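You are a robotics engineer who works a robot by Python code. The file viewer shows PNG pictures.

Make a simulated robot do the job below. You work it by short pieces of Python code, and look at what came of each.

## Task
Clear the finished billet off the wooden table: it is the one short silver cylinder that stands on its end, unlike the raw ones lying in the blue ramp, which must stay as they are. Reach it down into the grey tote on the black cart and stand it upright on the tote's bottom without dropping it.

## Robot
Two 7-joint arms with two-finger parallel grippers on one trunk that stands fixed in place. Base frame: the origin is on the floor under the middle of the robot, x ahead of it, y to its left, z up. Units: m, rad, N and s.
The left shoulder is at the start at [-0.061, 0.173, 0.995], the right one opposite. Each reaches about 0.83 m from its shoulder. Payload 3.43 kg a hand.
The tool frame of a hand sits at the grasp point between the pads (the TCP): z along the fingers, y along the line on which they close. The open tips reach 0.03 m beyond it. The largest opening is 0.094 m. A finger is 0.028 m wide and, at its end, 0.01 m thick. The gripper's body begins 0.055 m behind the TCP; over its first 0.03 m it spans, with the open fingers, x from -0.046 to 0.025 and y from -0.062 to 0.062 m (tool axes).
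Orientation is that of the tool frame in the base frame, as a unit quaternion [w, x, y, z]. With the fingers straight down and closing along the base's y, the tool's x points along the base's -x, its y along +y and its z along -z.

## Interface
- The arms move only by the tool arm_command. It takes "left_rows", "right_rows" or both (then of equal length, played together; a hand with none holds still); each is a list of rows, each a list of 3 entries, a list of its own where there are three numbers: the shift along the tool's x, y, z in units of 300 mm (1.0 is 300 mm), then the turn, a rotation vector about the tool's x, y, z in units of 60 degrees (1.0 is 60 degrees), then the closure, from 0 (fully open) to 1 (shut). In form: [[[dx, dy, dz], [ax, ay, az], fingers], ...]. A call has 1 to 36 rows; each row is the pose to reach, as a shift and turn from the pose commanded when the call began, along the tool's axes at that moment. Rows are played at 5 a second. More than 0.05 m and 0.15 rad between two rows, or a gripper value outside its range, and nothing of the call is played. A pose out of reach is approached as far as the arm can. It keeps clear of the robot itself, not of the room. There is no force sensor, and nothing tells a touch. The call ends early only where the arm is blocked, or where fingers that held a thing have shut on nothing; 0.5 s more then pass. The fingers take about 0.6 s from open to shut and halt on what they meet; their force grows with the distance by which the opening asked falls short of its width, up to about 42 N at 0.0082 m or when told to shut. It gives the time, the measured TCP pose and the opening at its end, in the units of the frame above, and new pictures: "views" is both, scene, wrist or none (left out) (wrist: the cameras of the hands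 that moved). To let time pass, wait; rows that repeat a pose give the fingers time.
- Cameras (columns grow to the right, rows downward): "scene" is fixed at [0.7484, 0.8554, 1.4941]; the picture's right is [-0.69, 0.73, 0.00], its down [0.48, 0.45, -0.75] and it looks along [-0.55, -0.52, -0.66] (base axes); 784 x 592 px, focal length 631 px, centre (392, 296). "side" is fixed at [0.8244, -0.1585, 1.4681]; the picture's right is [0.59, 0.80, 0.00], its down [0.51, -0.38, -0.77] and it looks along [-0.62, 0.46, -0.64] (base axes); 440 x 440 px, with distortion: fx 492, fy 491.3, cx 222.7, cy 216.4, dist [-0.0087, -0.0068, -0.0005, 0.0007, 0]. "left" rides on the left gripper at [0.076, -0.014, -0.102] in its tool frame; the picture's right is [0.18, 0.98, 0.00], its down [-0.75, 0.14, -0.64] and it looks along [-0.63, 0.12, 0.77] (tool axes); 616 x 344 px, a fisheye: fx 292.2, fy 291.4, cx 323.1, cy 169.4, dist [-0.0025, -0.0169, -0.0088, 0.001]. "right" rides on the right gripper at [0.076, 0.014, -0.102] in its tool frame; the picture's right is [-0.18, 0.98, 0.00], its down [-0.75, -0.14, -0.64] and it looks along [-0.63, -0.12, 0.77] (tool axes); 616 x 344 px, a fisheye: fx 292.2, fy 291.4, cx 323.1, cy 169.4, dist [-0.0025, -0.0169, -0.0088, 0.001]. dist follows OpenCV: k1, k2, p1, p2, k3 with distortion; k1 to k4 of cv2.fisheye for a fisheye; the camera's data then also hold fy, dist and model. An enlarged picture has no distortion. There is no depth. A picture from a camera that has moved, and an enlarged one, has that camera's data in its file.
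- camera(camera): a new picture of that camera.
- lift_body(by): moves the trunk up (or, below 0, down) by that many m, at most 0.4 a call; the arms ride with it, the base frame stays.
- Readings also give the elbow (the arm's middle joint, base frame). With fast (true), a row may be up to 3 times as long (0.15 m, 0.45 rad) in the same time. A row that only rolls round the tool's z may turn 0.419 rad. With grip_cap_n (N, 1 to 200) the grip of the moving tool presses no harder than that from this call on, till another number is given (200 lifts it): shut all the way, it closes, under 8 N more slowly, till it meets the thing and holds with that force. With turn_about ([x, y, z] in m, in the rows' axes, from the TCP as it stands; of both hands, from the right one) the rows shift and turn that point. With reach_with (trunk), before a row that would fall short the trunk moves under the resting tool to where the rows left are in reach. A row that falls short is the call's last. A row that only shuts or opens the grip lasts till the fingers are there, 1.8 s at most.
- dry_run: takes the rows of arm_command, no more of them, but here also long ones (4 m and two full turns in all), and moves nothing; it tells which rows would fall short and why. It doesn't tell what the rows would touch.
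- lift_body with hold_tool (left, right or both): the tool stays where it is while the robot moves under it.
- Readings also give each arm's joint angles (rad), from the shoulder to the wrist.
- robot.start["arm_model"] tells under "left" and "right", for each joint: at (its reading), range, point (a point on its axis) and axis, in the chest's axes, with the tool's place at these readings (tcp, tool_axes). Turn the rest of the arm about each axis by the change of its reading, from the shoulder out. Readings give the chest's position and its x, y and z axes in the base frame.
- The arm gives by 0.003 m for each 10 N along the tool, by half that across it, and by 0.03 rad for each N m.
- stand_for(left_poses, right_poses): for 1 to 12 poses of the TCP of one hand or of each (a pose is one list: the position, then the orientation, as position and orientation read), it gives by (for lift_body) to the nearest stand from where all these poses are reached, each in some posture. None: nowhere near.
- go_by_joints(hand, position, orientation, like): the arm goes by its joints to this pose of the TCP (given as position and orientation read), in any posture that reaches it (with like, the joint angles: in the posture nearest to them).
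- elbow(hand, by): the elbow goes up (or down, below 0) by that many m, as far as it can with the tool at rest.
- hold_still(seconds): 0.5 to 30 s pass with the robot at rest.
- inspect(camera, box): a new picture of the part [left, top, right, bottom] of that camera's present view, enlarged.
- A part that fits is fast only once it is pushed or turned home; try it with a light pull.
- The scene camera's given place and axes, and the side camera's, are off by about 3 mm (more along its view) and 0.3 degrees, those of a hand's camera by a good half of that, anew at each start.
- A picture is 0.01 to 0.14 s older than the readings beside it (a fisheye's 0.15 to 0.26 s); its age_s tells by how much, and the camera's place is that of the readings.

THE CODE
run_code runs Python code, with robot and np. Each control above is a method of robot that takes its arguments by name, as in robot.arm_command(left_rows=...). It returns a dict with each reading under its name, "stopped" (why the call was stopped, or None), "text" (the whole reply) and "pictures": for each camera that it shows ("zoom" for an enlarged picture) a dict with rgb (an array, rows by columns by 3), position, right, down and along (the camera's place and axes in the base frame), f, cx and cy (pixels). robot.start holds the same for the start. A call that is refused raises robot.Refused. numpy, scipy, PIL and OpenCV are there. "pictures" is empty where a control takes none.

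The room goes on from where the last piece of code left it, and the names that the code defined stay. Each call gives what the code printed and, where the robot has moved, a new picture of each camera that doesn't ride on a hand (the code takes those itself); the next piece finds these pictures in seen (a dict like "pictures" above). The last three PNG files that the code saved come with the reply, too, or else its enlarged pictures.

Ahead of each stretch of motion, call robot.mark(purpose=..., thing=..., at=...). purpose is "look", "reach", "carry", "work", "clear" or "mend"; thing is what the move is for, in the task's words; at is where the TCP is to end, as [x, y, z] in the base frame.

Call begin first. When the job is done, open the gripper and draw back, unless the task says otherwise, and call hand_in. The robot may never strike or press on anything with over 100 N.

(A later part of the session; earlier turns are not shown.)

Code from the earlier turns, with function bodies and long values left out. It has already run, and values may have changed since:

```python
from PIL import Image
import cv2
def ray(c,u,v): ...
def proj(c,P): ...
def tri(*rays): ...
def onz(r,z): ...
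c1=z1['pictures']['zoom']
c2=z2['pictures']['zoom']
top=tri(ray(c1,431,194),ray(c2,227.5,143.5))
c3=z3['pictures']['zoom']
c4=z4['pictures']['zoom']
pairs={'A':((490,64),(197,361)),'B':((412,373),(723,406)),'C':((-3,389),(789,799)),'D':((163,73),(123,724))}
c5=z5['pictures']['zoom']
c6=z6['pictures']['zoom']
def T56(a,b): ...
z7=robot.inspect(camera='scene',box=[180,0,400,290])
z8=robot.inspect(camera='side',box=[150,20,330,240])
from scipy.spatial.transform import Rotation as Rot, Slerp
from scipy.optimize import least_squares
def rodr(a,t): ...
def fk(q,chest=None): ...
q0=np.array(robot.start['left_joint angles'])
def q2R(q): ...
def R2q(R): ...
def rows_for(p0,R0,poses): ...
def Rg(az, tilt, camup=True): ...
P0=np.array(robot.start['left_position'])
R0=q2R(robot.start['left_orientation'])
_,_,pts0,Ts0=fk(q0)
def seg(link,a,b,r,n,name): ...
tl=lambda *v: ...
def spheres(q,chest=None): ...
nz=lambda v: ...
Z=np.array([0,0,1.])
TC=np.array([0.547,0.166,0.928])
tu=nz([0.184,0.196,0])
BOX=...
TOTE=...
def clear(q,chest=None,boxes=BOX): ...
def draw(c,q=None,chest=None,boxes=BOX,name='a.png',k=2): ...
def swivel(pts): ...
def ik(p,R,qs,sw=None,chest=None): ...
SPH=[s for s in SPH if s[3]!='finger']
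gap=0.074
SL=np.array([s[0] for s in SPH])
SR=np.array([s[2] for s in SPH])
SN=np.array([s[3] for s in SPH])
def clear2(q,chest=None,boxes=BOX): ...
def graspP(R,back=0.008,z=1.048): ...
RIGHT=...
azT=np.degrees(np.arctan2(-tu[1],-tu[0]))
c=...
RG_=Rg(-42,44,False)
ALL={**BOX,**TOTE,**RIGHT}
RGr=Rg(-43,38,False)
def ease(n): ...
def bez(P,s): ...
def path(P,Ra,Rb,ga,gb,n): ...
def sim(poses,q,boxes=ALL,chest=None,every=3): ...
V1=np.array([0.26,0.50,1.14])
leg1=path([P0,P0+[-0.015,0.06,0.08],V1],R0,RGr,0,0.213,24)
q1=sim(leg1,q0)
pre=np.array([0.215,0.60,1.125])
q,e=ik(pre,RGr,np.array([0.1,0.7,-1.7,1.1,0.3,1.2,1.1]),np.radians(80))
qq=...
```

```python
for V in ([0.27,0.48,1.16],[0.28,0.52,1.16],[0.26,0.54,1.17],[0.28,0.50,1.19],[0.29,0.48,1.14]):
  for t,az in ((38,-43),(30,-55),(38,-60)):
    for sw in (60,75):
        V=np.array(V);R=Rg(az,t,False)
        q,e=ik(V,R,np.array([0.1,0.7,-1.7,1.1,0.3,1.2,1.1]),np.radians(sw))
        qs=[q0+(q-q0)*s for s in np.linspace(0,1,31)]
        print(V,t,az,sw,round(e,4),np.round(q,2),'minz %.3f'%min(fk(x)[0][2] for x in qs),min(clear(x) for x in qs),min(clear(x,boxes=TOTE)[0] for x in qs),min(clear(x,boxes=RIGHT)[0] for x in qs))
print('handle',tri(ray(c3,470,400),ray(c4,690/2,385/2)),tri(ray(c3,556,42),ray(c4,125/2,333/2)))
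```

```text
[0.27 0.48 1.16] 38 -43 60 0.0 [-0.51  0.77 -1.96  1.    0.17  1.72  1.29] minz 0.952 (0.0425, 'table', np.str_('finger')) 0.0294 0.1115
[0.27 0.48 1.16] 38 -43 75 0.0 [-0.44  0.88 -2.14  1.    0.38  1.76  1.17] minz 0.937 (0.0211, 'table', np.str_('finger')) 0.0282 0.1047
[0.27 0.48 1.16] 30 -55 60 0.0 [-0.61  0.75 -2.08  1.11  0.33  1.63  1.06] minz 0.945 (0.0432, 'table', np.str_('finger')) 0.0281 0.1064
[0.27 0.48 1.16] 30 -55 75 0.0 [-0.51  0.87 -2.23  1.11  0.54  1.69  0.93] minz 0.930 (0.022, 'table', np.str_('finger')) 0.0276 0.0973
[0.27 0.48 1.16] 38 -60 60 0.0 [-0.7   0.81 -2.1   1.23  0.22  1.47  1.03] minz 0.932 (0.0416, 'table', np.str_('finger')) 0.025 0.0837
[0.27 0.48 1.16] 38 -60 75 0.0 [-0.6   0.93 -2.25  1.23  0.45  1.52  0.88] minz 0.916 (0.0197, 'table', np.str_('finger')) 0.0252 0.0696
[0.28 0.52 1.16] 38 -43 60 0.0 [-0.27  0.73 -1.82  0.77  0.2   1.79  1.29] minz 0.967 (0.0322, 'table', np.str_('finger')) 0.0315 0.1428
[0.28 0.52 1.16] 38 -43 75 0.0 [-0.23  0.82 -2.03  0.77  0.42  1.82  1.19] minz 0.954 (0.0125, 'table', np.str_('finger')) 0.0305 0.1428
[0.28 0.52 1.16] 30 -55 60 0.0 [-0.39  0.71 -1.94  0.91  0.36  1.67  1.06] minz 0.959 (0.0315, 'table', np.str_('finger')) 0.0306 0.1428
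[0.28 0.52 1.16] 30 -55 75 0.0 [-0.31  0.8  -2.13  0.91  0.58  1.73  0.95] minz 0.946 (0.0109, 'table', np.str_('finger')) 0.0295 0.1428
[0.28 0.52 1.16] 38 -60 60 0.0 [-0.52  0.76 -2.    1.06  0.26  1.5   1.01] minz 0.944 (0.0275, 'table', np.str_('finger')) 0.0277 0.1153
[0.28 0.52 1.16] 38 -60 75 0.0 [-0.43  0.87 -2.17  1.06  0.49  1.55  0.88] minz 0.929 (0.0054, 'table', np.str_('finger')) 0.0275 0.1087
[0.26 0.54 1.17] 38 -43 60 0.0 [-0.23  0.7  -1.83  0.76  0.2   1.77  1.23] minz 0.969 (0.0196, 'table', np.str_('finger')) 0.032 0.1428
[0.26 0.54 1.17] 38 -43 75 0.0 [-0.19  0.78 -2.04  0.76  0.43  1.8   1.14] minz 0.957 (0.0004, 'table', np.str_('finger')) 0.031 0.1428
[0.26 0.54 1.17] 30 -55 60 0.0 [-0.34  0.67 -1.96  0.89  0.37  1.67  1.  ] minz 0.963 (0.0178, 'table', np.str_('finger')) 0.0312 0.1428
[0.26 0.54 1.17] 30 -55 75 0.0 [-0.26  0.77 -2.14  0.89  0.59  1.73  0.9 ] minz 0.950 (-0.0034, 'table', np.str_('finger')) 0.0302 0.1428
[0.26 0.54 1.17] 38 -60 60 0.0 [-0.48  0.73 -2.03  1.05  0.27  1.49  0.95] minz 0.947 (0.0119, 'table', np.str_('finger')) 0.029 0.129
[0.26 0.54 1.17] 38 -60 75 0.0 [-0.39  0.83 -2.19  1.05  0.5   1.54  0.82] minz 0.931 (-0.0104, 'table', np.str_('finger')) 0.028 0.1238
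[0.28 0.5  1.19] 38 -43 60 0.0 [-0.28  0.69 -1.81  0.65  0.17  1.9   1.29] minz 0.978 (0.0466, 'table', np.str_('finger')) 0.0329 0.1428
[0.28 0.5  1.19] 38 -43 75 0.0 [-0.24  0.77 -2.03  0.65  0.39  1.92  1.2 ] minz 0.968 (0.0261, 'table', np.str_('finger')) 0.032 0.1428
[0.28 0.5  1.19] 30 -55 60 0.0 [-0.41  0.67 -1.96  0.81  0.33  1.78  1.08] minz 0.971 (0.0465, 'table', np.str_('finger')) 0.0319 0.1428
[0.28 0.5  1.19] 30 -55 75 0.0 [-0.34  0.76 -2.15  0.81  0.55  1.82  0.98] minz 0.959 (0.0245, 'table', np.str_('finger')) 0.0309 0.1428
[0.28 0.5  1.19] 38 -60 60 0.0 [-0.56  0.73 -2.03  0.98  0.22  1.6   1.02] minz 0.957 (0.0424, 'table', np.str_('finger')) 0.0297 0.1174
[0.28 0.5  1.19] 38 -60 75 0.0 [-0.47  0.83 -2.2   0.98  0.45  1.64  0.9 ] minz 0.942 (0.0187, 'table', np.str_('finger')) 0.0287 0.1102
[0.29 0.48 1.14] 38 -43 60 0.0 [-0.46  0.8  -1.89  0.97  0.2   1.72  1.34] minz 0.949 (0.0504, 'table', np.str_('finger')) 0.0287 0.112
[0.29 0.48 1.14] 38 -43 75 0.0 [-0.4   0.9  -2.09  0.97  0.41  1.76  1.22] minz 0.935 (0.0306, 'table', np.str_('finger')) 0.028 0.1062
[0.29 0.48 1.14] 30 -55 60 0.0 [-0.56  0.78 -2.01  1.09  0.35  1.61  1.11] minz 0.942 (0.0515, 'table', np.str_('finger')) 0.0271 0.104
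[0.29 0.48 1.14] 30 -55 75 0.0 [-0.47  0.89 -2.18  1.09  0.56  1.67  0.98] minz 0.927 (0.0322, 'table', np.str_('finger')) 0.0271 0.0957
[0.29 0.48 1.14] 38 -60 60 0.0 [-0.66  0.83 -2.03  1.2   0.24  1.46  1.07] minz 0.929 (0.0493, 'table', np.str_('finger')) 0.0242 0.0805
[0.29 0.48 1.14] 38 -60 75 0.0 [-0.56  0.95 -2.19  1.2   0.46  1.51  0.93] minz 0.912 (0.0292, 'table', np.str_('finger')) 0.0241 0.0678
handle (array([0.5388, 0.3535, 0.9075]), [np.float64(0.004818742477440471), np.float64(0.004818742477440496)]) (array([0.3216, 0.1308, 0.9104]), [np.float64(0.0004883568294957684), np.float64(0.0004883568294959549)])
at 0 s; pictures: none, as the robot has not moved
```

```python
V=np.array([0.288,0.497,1.175])
qV,e=ik(V,RGr,np.array([0.1,0.7,-1.7,1.1,0.3,1.2,1.1]),np.radians(70))
qs=[q0+(qV-q0)*s for s in np.linspace(0,1,41)]
print(qV,e,min(fk(x)[0][2] for x in qs),min(clear(x) for x in qs),min(clear(x,boxes=TOTE) for x in qs))
assert min(clear(x,boxes=ALL) for x in qs)[0]>0.028
def state(r):
    global cur,qc,chest,Pm,Rm
    cur=r;qc=np.array(r['left_joint angles']);chest=(np.array(r['chest position']),np.array(r['chest axes']).T)
    Pm=np.array(r['left_position']);Rm=q2R(r['left_orientation'])
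    print(r['text']);print('stopped',r['stopped'],'swivel %.1f'%np.degrees(swivel(fk(qc,chest)[2])),clear2(qc,chest,ALL),'fk',fk(qc,chest)[0])
robot.mark(purpose='reach',thing='finished billet',at=list(map(float,V)))
r=robot.go_by_joints(hand='left',position=list(map(float,V)),orientation=R2q(RGr),like=list(map(float,qV)))
state(r)
L1=robot.camera(camera='left')['pictures']['left'];Image.fromarray(L1['rgb']).resize((1232,688),Image.LANCZOS).save('l1.png')
```

```text
[-0.2773  0.778  -1.9596  0.7078  0.3282  1.8782  1.2484] 1.119390191477648e-11 0.9652986899866365 (0.0332, 'table', np.str_('finger')) (0.0316, 'w3', np.str_('finger'))
t: 4.0
left_position: [0.2876, 0.4973, 1.175]
left_orientation: [-0.118, 0.88, -0.347, -0.301]
left_finger_gap: 0.094
left_joint angles: [-0.281, 0.759, -1.911, 0.698, 0.286, 1.881, 1.271]
left_elbow: [0.1886, 0.231, 1.1983]
right_position: [0.3616, -0.0346, 1.023]
right_orientation: [0.0, 0.0, 1.0, 0.0]
right_finger_gap: 0.0941
right_joint angles: [-0.616, 0.384, -0.098, 1.499, -0.353, 1.319, 0.595]
right_elbow: [0.1082, -0.1914, 1.2695]
trunk travel left (down, up): [-0.272, 0.063]
chest position: [-0.0899, -0.0001, 0.9993]
chest axes: [[0.9888, 0.0, -0.1493], [0.0, 1.0, 0.0], [0.1493, 0.0, 0.9888]]
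stopped None swivel 66.9 ['0.142 ramp/elbow', '0.095 ramp/finger'] fk [0.2884 0.4964 1.1756]
at 4 s; pictures: scene, side, l1.png
```

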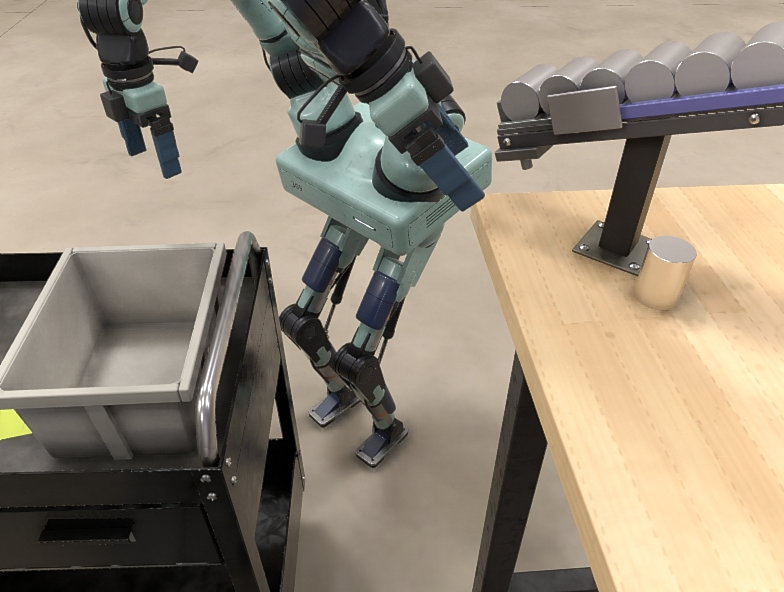

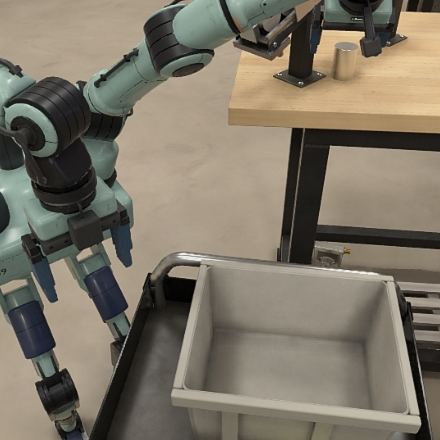

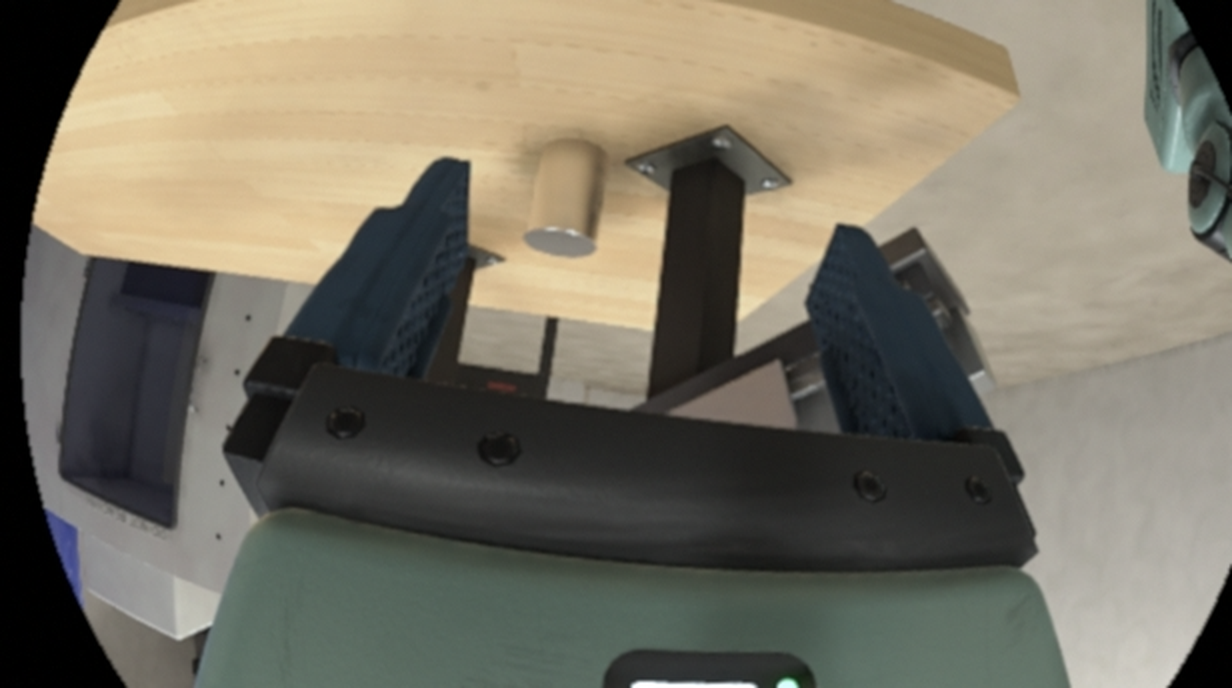

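```python
print(proj(L1,top[0])*2, tri(ray(c1,431,194),ray(c2,227.5,143.5),ray(L1,560/2,241/2)))
print(proj(L1,np.array([[0.1039,0.5855,1.0079],[0.0959,0.6511,1.0087]]))*2)
hG=np.array([np.cos(np.radians(-43)),np.sin(np.radians(-43)),0])
Gp=graspP(RGr)
pre=Gp+0.10*hG+[0,0,0.03];print(pre)
print([(sw,clear2(ik(pre,RGr,np.array([0.6,0.6,0,1,0,1,1.]),np.radians(sw))[0])[0]) for sw in (-25,0,25,65)])
leg2=path([V,pre+0.06*hG+[0,0,0.025],pre],RGr,RGr,0,0.213,12)
q2=sim(leg2,qc)
q3=sim(path([pre,Gp+0.03*hG+[0,0,0.002],Gp],RGr,RGr,.213,0.213,10),q2,every=1)
print(robot.dry_run(left_rows=rows_for(V,RGr,leg2+[(Gp,RGr,.213)]))['text'])
draw(seen['side'],qc,chest,name='b.png');draw(L1,None,boxes={'post':BOX['post']},name='a.png')
```

```text
[[560.6493 254.5884]] (array([0.1245, 0.6947, 1.0688]), [np.float64(0.0032554496902211594), np.float64(0.003004219467358495), np.float64(0.0061427611081653274)])
[[722.9163 154.5852]
 [646.2781 179.0225]]
[0.2007 0.6231 1.0843]
[(-25, '-0.001 ramp/elbow'), (0, '0.042 ramp/elbow2'), (25, '0.059 ramp/elbow2'), (65, '0.082 ramp/fore')]
0 [0.2871 0.4988 1.1736] sw 67 [-0.29  0.76 -1.92  0.72  0.28  1.86  1.27] 0.0 ['0.144 ramp/elbow', '0.094 ramp/finger']
3 [0.2638 0.541  1.1416] sw 64 [-0.27  0.77 -1.91  0.89  0.28  1.68  1.22] 0.0 ['0.138 ramp/elbow2', '0.076 rampend/finger']
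6 [0.2348 0.5847 1.1099] sw 62 [-0.2   0.77 -1.87  1.01  0.3   1.53  1.17] 0.0 ['0.111 ramp/fore', '0.061 rampend/finger']
9 [0.2065 0.6176 1.0878] sw 61 [-0.14  0.75 -1.84  1.09  0.31  1.42  1.12] 0.0 ['0.084 ramp/fore', '0.050 ramp/body2']
11 [0.2007 0.6231 1.0843] sw 60 [-0.12  0.75 -1.83  1.1   0.31  1.4   1.11] 0.0 ['0.080 ramp/fore', '0.046 ramp/body2']
0 [0.199  0.6248 1.0833] sw 60 [-0.12  0.75 -1.83  1.1   0.31  1.39  1.11] 0.0 ['0.078 ramp/fore', '0.044 ramp/body2']
1 [0.1905 0.6327 1.0788] sw 60 [-0.1   0.74 -1.82  1.12  0.32  1.36  1.09] 0.0 ['0.071 ramp/fore', '0.039 ramp/body2']
2 [0.1784 0.644  1.0726] sw 59 [-0.07  0.74 -1.8   1.13  0.32  1.33  1.07] 0.0 ['0.062 ramp/fore', '0.034 ramp/body2']
3 [0.1671 0.6545 1.0673] sw 59 [-0.04  0.73 -1.79  1.15  0.33  1.3   1.05] 0.0 ['0.054 ramp/elbow2', '0.026 post/finger']
4 [0.1568 0.6641 1.0628] sw 59 [-0.    0.72 -1.77  1.15  0.33  1.27  1.04] 0.0 ['0.044 ramp/elbow2', '0.018 post/finger']
5 [0.1476 0.6727 1.0593] sw 58 [ 0.03  0.71 -1.75  1.15  0.34  1.25  1.02] 0.0 ['0.036 ramp/elbow2', '0.016 post/finger']
6 [0.1394 0.6803 1.0566] sw 58 [ 0.06  0.71 -1.74  1.15  0.35  1.24  1.  ] 0.0 ['0.029 ramp/elbow2', '0.011 post/finger']
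7 [0.1324 0.6869 1.055 ] sw 58 [ 0.09  0.7  -1.72  1.15  0.35  1.23  0.99] 0.0 ['0.023 ramp/elbow2', '0.011 post/finger']
8 [0.1284 0.6906 1.0544] sw 58 [ 0.11  0.7  -1.71  1.14  0.35  1.23  0.98] 0.0 ['0.019 ramp/elbow2', '0.011 post/finger']
9 [0.1276 0.6913 1.0543] sw 58 [ 0.11  0.7  -1.71  1.14  0.35  1.22  0.98] 0.0 ['0.018 ramp/elbow2', '0.011 post/finger']
every row is in reach
at 4 s; pictures: scene, side, b.png, a.png
```

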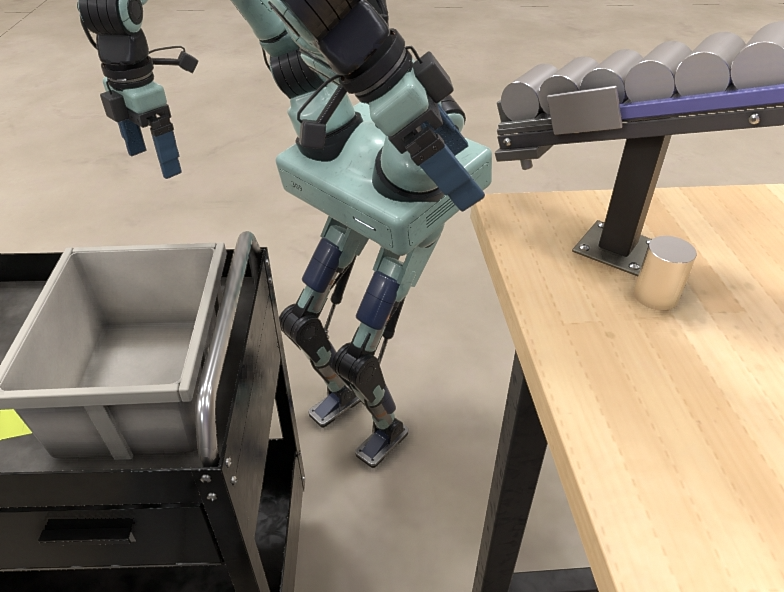

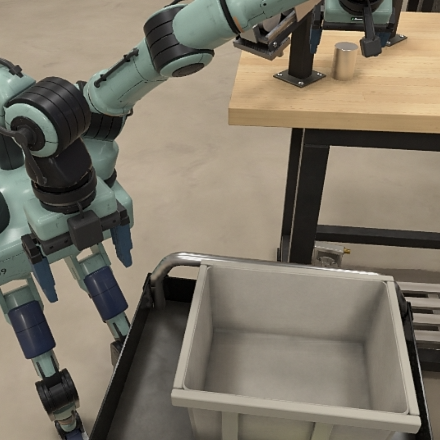

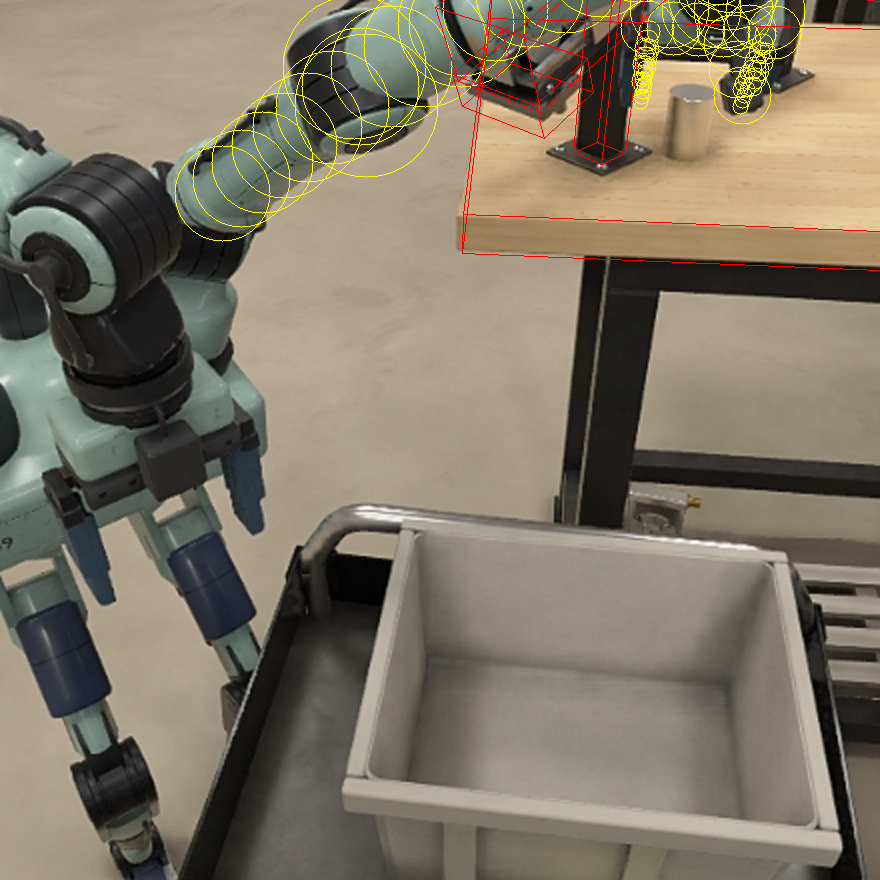

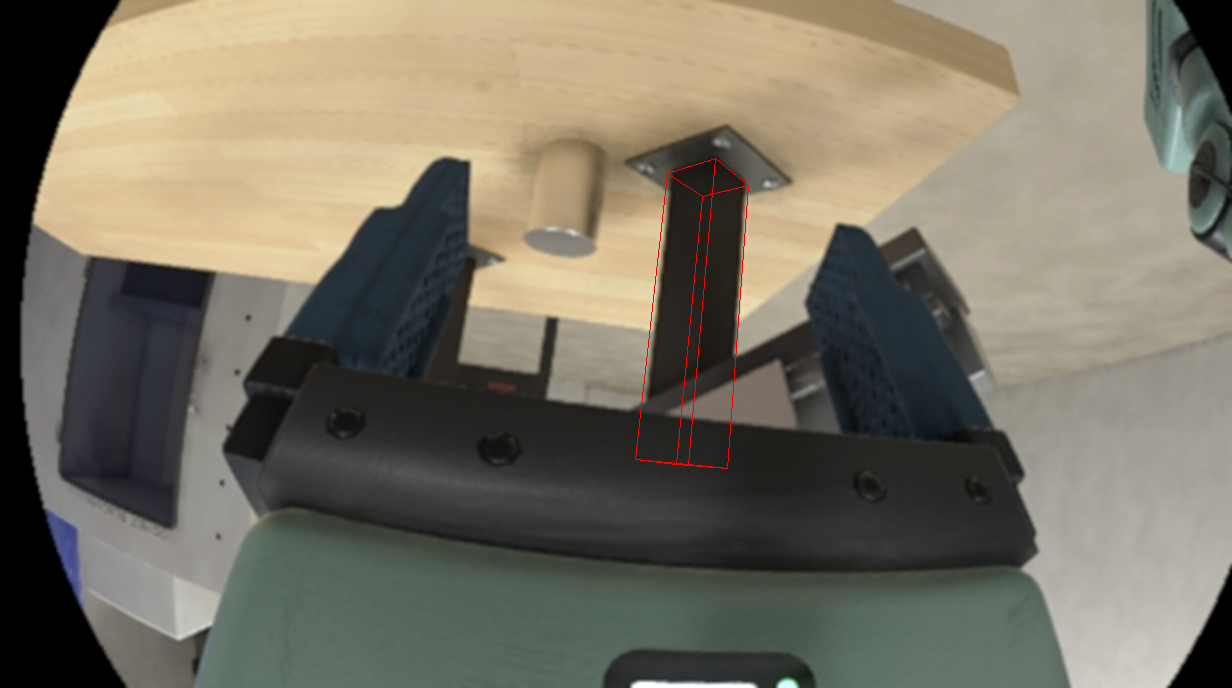

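```python
Pc,Rc=V.copy(),RGr.copy()
def go(poses,**kw):
    global Pc,Rc
    r=robot.arm_command(left_rows=rows_for(Pc,Rc,poses),**kw)
    Pc,Rc=poses[-1][0].copy(),poses[-1][1].copy()
    state(r);print('err',Pm-Pc,np.degrees(Rot.from_matrix(Rm@Rc.T).as_rotvec()))
    return r
def lcam(name='l.png'):
    c=robot.camera(camera='left')['pictures']['left'];Image.fromarray(c['rgb']).resize((1232,688),Image.LANCZOS).save(name);return c
robot.mark(purpose='reach',thing='finished billet',at=list(map(float,pre)))
r=go(leg2)
L2=lcam()
```

```text
t: 6.8
left_position: [0.2008, 0.6225, 1.0838]
left_orientation: [-0.118, 0.881, -0.345, -0.301]
left_finger_gap: 0.0745
left_joint angles: [-0.12, 0.737, -1.806, 1.089, 0.291, 1.4, 1.127]
left_elbow: [0.1818, 0.2663, 1.1855]
right_position: [0.3616, -0.0346, 1.0231]
right_orientation: [0.0, 0.0, 1.0, 0.0]
right_finger_gap: 0.0941
right_joint angles: [-0.616, 0.384, -0.098, 1.499, -0.353, 1.319, 0.595]
right_elbow: [0.1082, -0.1914, 1.2695]
left joints allow a turn about the tool's z of: [4.538, -2.269]
trunk travel left (down, up): [-0.272, 0.063]
chest position: [-0.0899, -0.0001, 0.9993]
chest axes: [[0.9888, 0.0, -0.1493], [0.0, 1.0, 0.0], [0.1493, 0.0, 0.9888]]
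stopped None swivel 58.9 ['0.079 ramp/fore', '0.047 ramp/body2'] fk [0.2015 0.6234 1.0846]
err [ 0.0001 -0.0006 -0.0005] [-0.1734 -0.2057  0.2249]
at 7 s; pictures: scene, side, l.png
```

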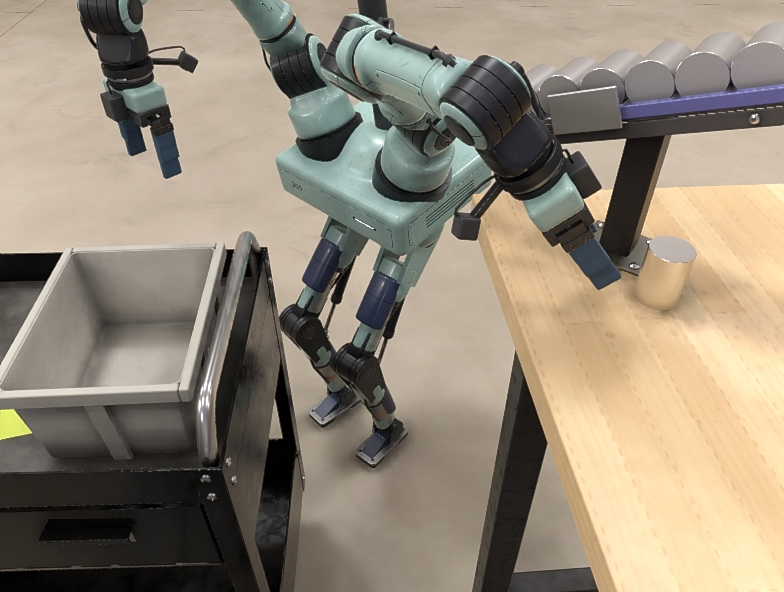

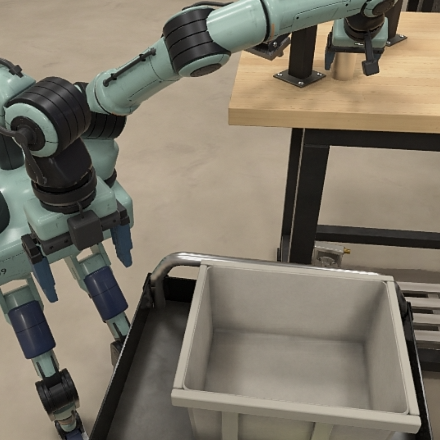

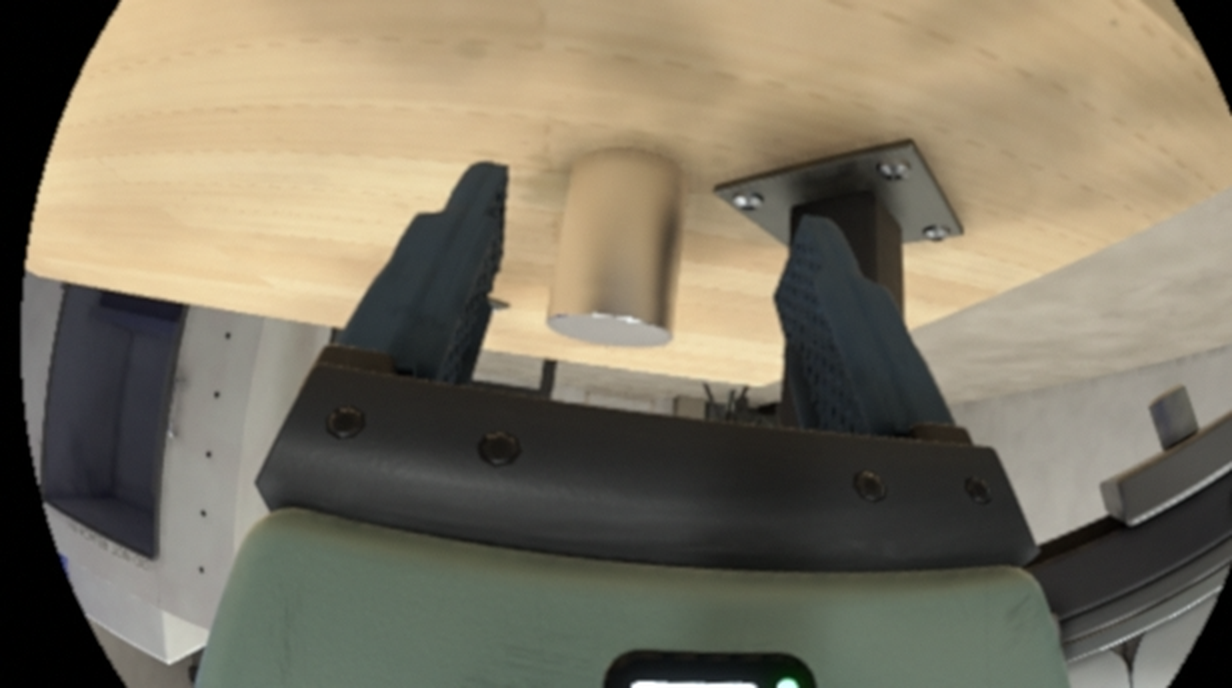

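```python
print(proj(L2,top[0])*2,proj(L2,np.array([[0.1039,0.5855,1.0079],[0.0959,0.6511,1.0087]]))*2)
def tips(P,R,g):
    return [np.array([P+R@np.array([x,s*(g/2+y),0.03]) for x,y in ((-.014,0),(.014,0),(.014,.01),(-.014,.01))]) for s in (-1,1)]
def ov(c,P,R,g,k=1):
    im=cv2.resize(c['rgb'],None,fx=k,fy=k,interpolation=cv2.INTER_CUBIC)
    im=(255*(im/255.)**0.6).astype(np.uint8)
    for T in tips(P,R,g): cv2.polylines(im,[np.round(proj(c,T)*k).astype(np.int32)],True,(255,0,0),1)
    return im
c7=z7['pictures']['zoom'];c8=z8['pictures']['zoom']
a=ov(c7,P0,R0,0.094,3)[1200:1750,750:1350];b=ov(c8,P0,R0,0.094,4)[1200:1750,630:1280]
Image.fromarray(np.hstack([a,b])).save('a.png')
PR=np.array(cur['right_position'])
c9=robot.inspect(camera='scene',box=[100,110,200,190])['pictures']['zoom']
c10=robot.inspect(camera='side',box=[25,205,145,325])['pictures']['zoom']
c11=robot.inspect(camera='scene',box=[560,215,700,320])['pictures']['zoom']
Image.fromarray(np.hstack([ov(c9,PR,R0,.094),ov(c10,PR,R0,.094,2)[200:792]])).save('b.png')
Image.fromarray(ov(c11,Pm,Rm,.0745)).save('c.png')
```

```text
[[610.5802 351.846 ]] [[896.6252 190.4952]
 [750.1264 220.3109]]
at 7 s; pictures: a.png, b.png, c.png
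```

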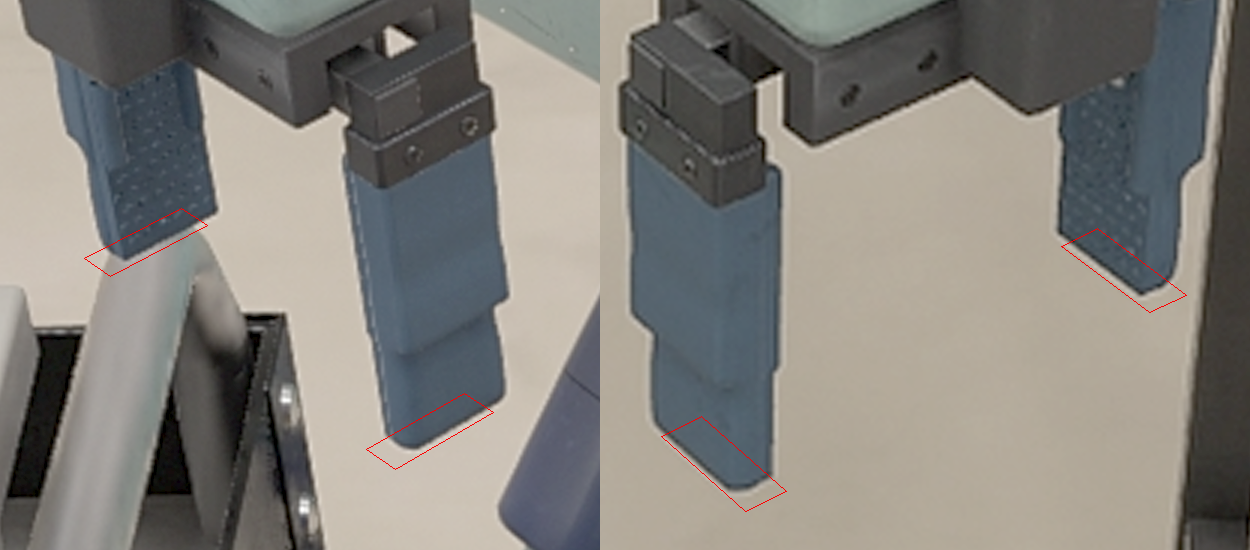

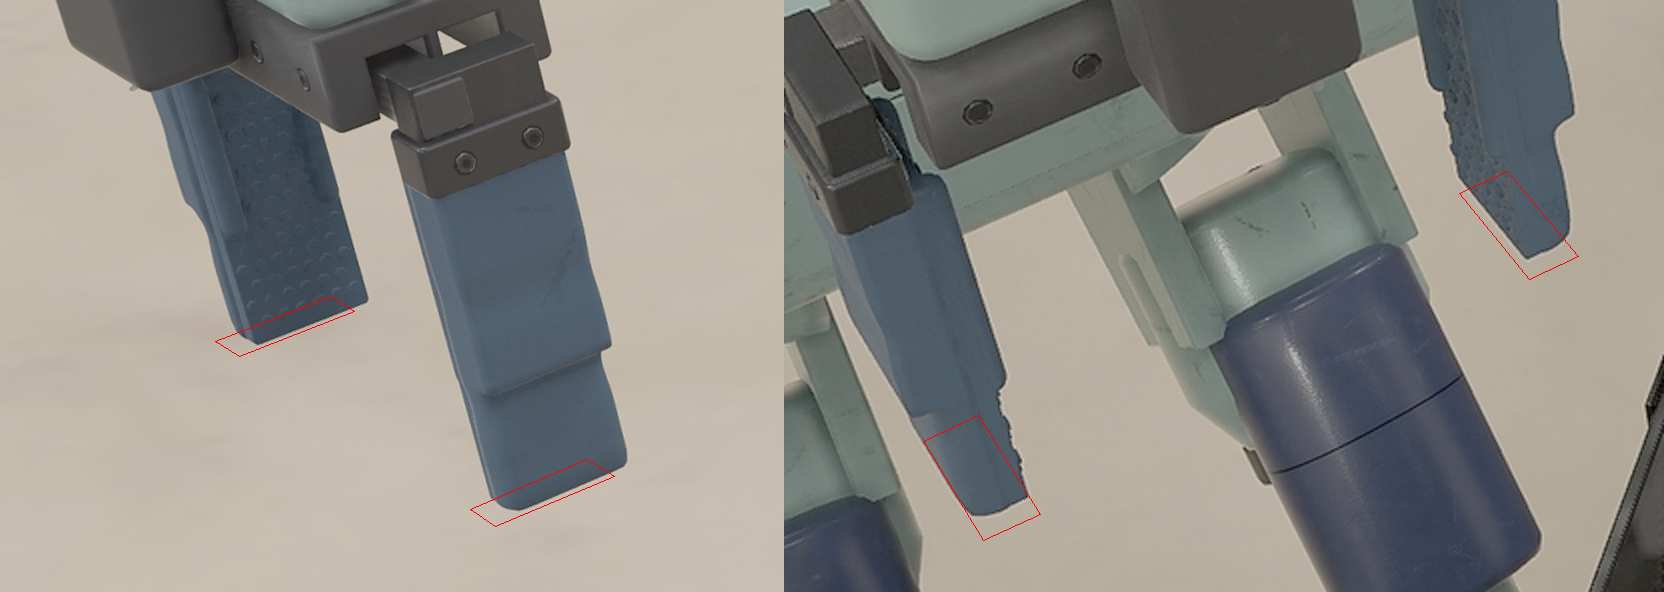

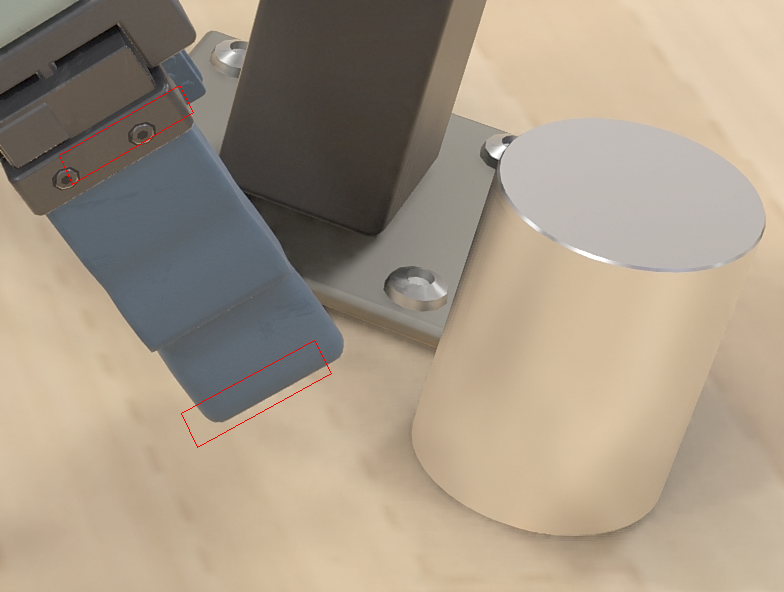

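```python
def tp(P,s,x,g=.094,R=R0): return P+R@np.array([x,s*g/2,0.03])
known=[(0,c7,((126+750)/3,(260+1200)/3),tp(P0,-1,-.0135)),(0,c7,((217+750)/3,(213+1200)/3),tp(P0,-1,.0135)),
(1,c8,((1142+30)/4,(295+1200)/4),tp(P0,1,-.0135)),(1,c8,((1058+30)/4,(233+1200)/4),tp(P0,1,.0135)),
(0,c9,(257,345),tp(PR,-1,-.0135)),(0,c9,(368,301),tp(PR,-1,.0135)),
(1,c10,((1527-784)/2,459/2),tp(PR,1,-.0135)),(1,c10,((1458-784)/2,379/2),tp(PR,1,.0135)),
(0,c11,(206,94),tp(Pm,1,-.0135,.0745,Rm))]
h2=lambda u,v:(u/2,v/2)
shared={'top':[(0,c1,(431,194)),(1,c2,(227.5,143.5)),(2,L1,h2(560,241)),(2,L2,h2(609,329))],
'b1':[(0,c5,(414,458)),(1,c6,h2(322,372)),(2,L1,h2(722,143)),(2,L2,h2(893,170))],
'b2':[(0,c5,(507,492)),(1,c6,h2(397,337)),(2,L1,h2(645,168)),(2,L2,h2(747,202))],
'fc':[(0,c5,(392,462)),(1,c6,h2(325,387)),(2,L1,h2(726,127)),(2,L2,h2(912,144))],
'bolt':[(0,c5,(271,262)),(1,c6,h2(220,217))],'pBR':[(0,c5,(485,237)),(1,c6,h2(411,35))]}
for k,(a,b) in pairs.items(): shared[k]=[(0,c3,a),(1,c4,h2(*b))]
def fix(c,i,x):
    d=x[6*i:6*i+6];B=np.stack([c['right'],c['down'],c['along']],1);B2=B@Rot.from_rotvec(d[3:]).as_matrix()
    return {**c,'position':c['position']+B@d[:3],'right':B2[:,0],'down':B2[:,1],'along':B2[:,2]}
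sig=np.array([.003,.003,.005,.005,.005,.005]*2+[.002,.002,.003,.003,.003,.003])
def res(x):
    e=list(x/sig)
    for i,c,uv,P in known:
        o,d=ray(fix(c,i,x),*uv);e+=list(np.cross(P-o,d)/0.001)
    for k,ob in shared.items():
        rs=[ray(fix(c,i,x),*uv) for i,c,uv in ob];P=tri(*rs)[0]
        for o,d in rs: e+=list(np.cross(P-o,d)/(0.002 if k in 'ABCD' else 0.001))
    return np.array(e)
sol=least_squares(res,np.zeros(18),x_scale=sig);X=sol.x;print(X.reshape(3,6),sol.cost,np.abs(sol.fun).max())
PTS={k:tri(*[ray(fix(c,i,X),*uv) for i,c,uv in ob])[0] for k,ob in shared.items()}
for k,v in PTS.items(): print(k,v)
B=PTS['top']
for c,i,pp in ((c1,0,[(314,175),(548,214)]),(L2,2,[h2(546,322),h2(673,336)])):
    print('radius',[np.linalg.norm(np.cross(B-ray(fix(c,i,X),*p)[0],ray(fix(c,i,X),*p)[1])) for p in pp])
for z in (0.994,0.996,0.998,1.0):
    print(z,[round(np.linalg.norm((onz(ray(fix(c,i,X),*p),z)-B)[:2]),4) for c,i,p in ((c1,0,(375,495)),(c1,0,(300,478)),(c2,1,(205,334)),(L2,2,h2(628,147)))])
```

```text
[[-0.0008  0.0022 -0.0004 -0.0018 -0.0027  0.0029]
 [ 0.      0.0005  0.     -0.0037  0.0009 -0.0003]
 [ 0.0004  0.0031 -0.0007 -0.0013 -0.0003 -0.0003]] 4.717619327088423 1.540456752163762
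top [0.1261 0.6943 1.0671]
b1 [0.1063 0.585  1.0038]
b2 [0.0985 0.6507 1.0046]
fc [0.1192 0.5752 1.0021]
bolt [0.1399 0.4702 1.1251]
pBR [0.1247 0.6025 1.1817]
A [0.3818 0.1395 0.926 ]
B [0.5662 0.3361 0.9271]
C [0.7183 0.1892 0.9261]
D [ 0.5353 -0.006   0.9273]
radius [np.float64(0.025008863376068446), np.float64(0.024416846199191933)]
radius [np.float64(0.025281409241020226), np.float64(0.025579752360832347)]
0.994 [np.float64(0.0203), np.float64(0.0204), np.float64(0.0155), np.float64(0.019)]
0.996 [np.float64(0.0224), np.float64(0.0228), np.float64(0.02), np.float64(0.0223)]
0.998 [np.float64(0.0247), np.float64(0.0253), np.float64(0.0245), np.float64(0.0256)]
1.0 [np.float64(0.0269), np.float64(0.0277), np.float64(0.029), np.float64(0.0289)]
at 7 s; pictures: none, as the robot has not moved
```

```python
sh=np.array([0.0023,-0.0005,-0.004])
for k in list(BOX): BOX[k]=(BOX[k][0]+sh,)+BOX[k][1:]
TC=np.mean([PTS[k] for k in 'ABCD'],0);tu=PTS['B']-PTS['A']+PTS['C']-PTS['D'];tu[2]=0;tu=nz(tu);tv=np.cross(Z,tu)
for k in list(TOTE): TOTE[k]=(TC,np.stack([tu,tv,Z],1))+TOTE[k][2:]
ALL={**BOX,**TOTE,**RIGHT}
ZT=0.998
Gp=np.array([B[0],B[1],ZT+0.047])-0.008*RGr[:,2]
leg3=path([Pc,Gp+0.03*hG+[0,0,0.003],Gp],Rc,RGr,.213,.213,11)
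q3=sim(leg3,qc,ALL,chest,every=2)
assert clear(q3,chest,ALL)[0]>0.008
robot.mark(purpose='reach',thing='finished billet',at=list(map(float,Gp)))
r=go(leg3)
L3=lcam()
c=robot.inspect(camera='side',box=[210,0,400,130])['pictures']['zoom'];Image.fromarray(c['rgb']).resize((880,880),Image.LANCZOS).save('b.png')
```

```text
0 [0.1994 0.6244 1.0835] sw 59 [-0.13  0.74 -1.81  1.1   0.29  1.39  1.12] 0.0 ['0.077 ramp/fore', '0.042 ramp/body2']
2 [0.1824 0.6408 1.0735] sw 58 [-0.08  0.73 -1.79  1.13  0.3   1.33  1.09] 0.0 ['0.063 ramp/fore', '0.033 ramp/body2']
4 [0.1628 0.6596 1.0631] sw 57 [-0.02  0.71 -1.76  1.15  0.31  1.28  1.06] 0.0 ['0.047 ramp/elbow2', '0.020 post/finger']
6 [0.1464 0.6752 1.0559] sw 57 [ 0.04  0.7  -1.73  1.15  0.32  1.24  1.03] 0.0 ['0.032 ramp/elbow2', '0.014 post/finger']
8 [0.1334 0.6875 1.052 ] sw 57 [ 0.09  0.7  -1.7   1.15  0.33  1.22  1.01] 0.0 ['0.021 ramp/elbow2', '0.011 post/finger']
10 [0.1297 0.691  1.0513] sw 57 [ 0.1   0.69 -1.69  1.14  0.33  1.22  1.  ] 0.0 ['0.017 ramp/elbow2', '0.011 post/finger']
t: 9.2
left_position: [0.1299, 0.691, 1.0516]
left_orientation: [-0.118, 0.881, -0.345, -0.301]
left_finger_gap: 0.0745
left_joint angles: [0.108, 0.7, -1.702, 1.138, 0.347, 1.227, 0.997]
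left_elbow: [0.1673, 0.3159, 1.1771]
right_position: [0.3616, -0.0346, 1.0231]
right_orientation: [0.0, 0.0, 1.0, 0.0]
right_finger_gap: 0.0941
right_joint angles: [-0.616, 0.384, -0.098, 1.499, -0.353, 1.319, 0.595]
right_elbow: [0.1082, -0.1914, 1.2695]
left joints allow a turn about the tool's z of: [4.538, -2.269]
trunk travel left (down, up): [-0.272, 0.063]
chest position: [-0.09, -0.0001, 0.9992]
chest axes: [[0.9888, 0.0, -0.1494], [0.0, 1.0, -0.0001], [0.1494, 0.0001, 0.9888]]
stopped None swivel 57.4 ['0.018 ramp/elbow2', '0.011 post/finger'] fk [0.1304 0.6903 1.0518]
err [0.0002 0.     0.0003] [-0.1734 -0.2057  0.2249]
at 9 s; pictures: scene, side, l.png, b.png
```

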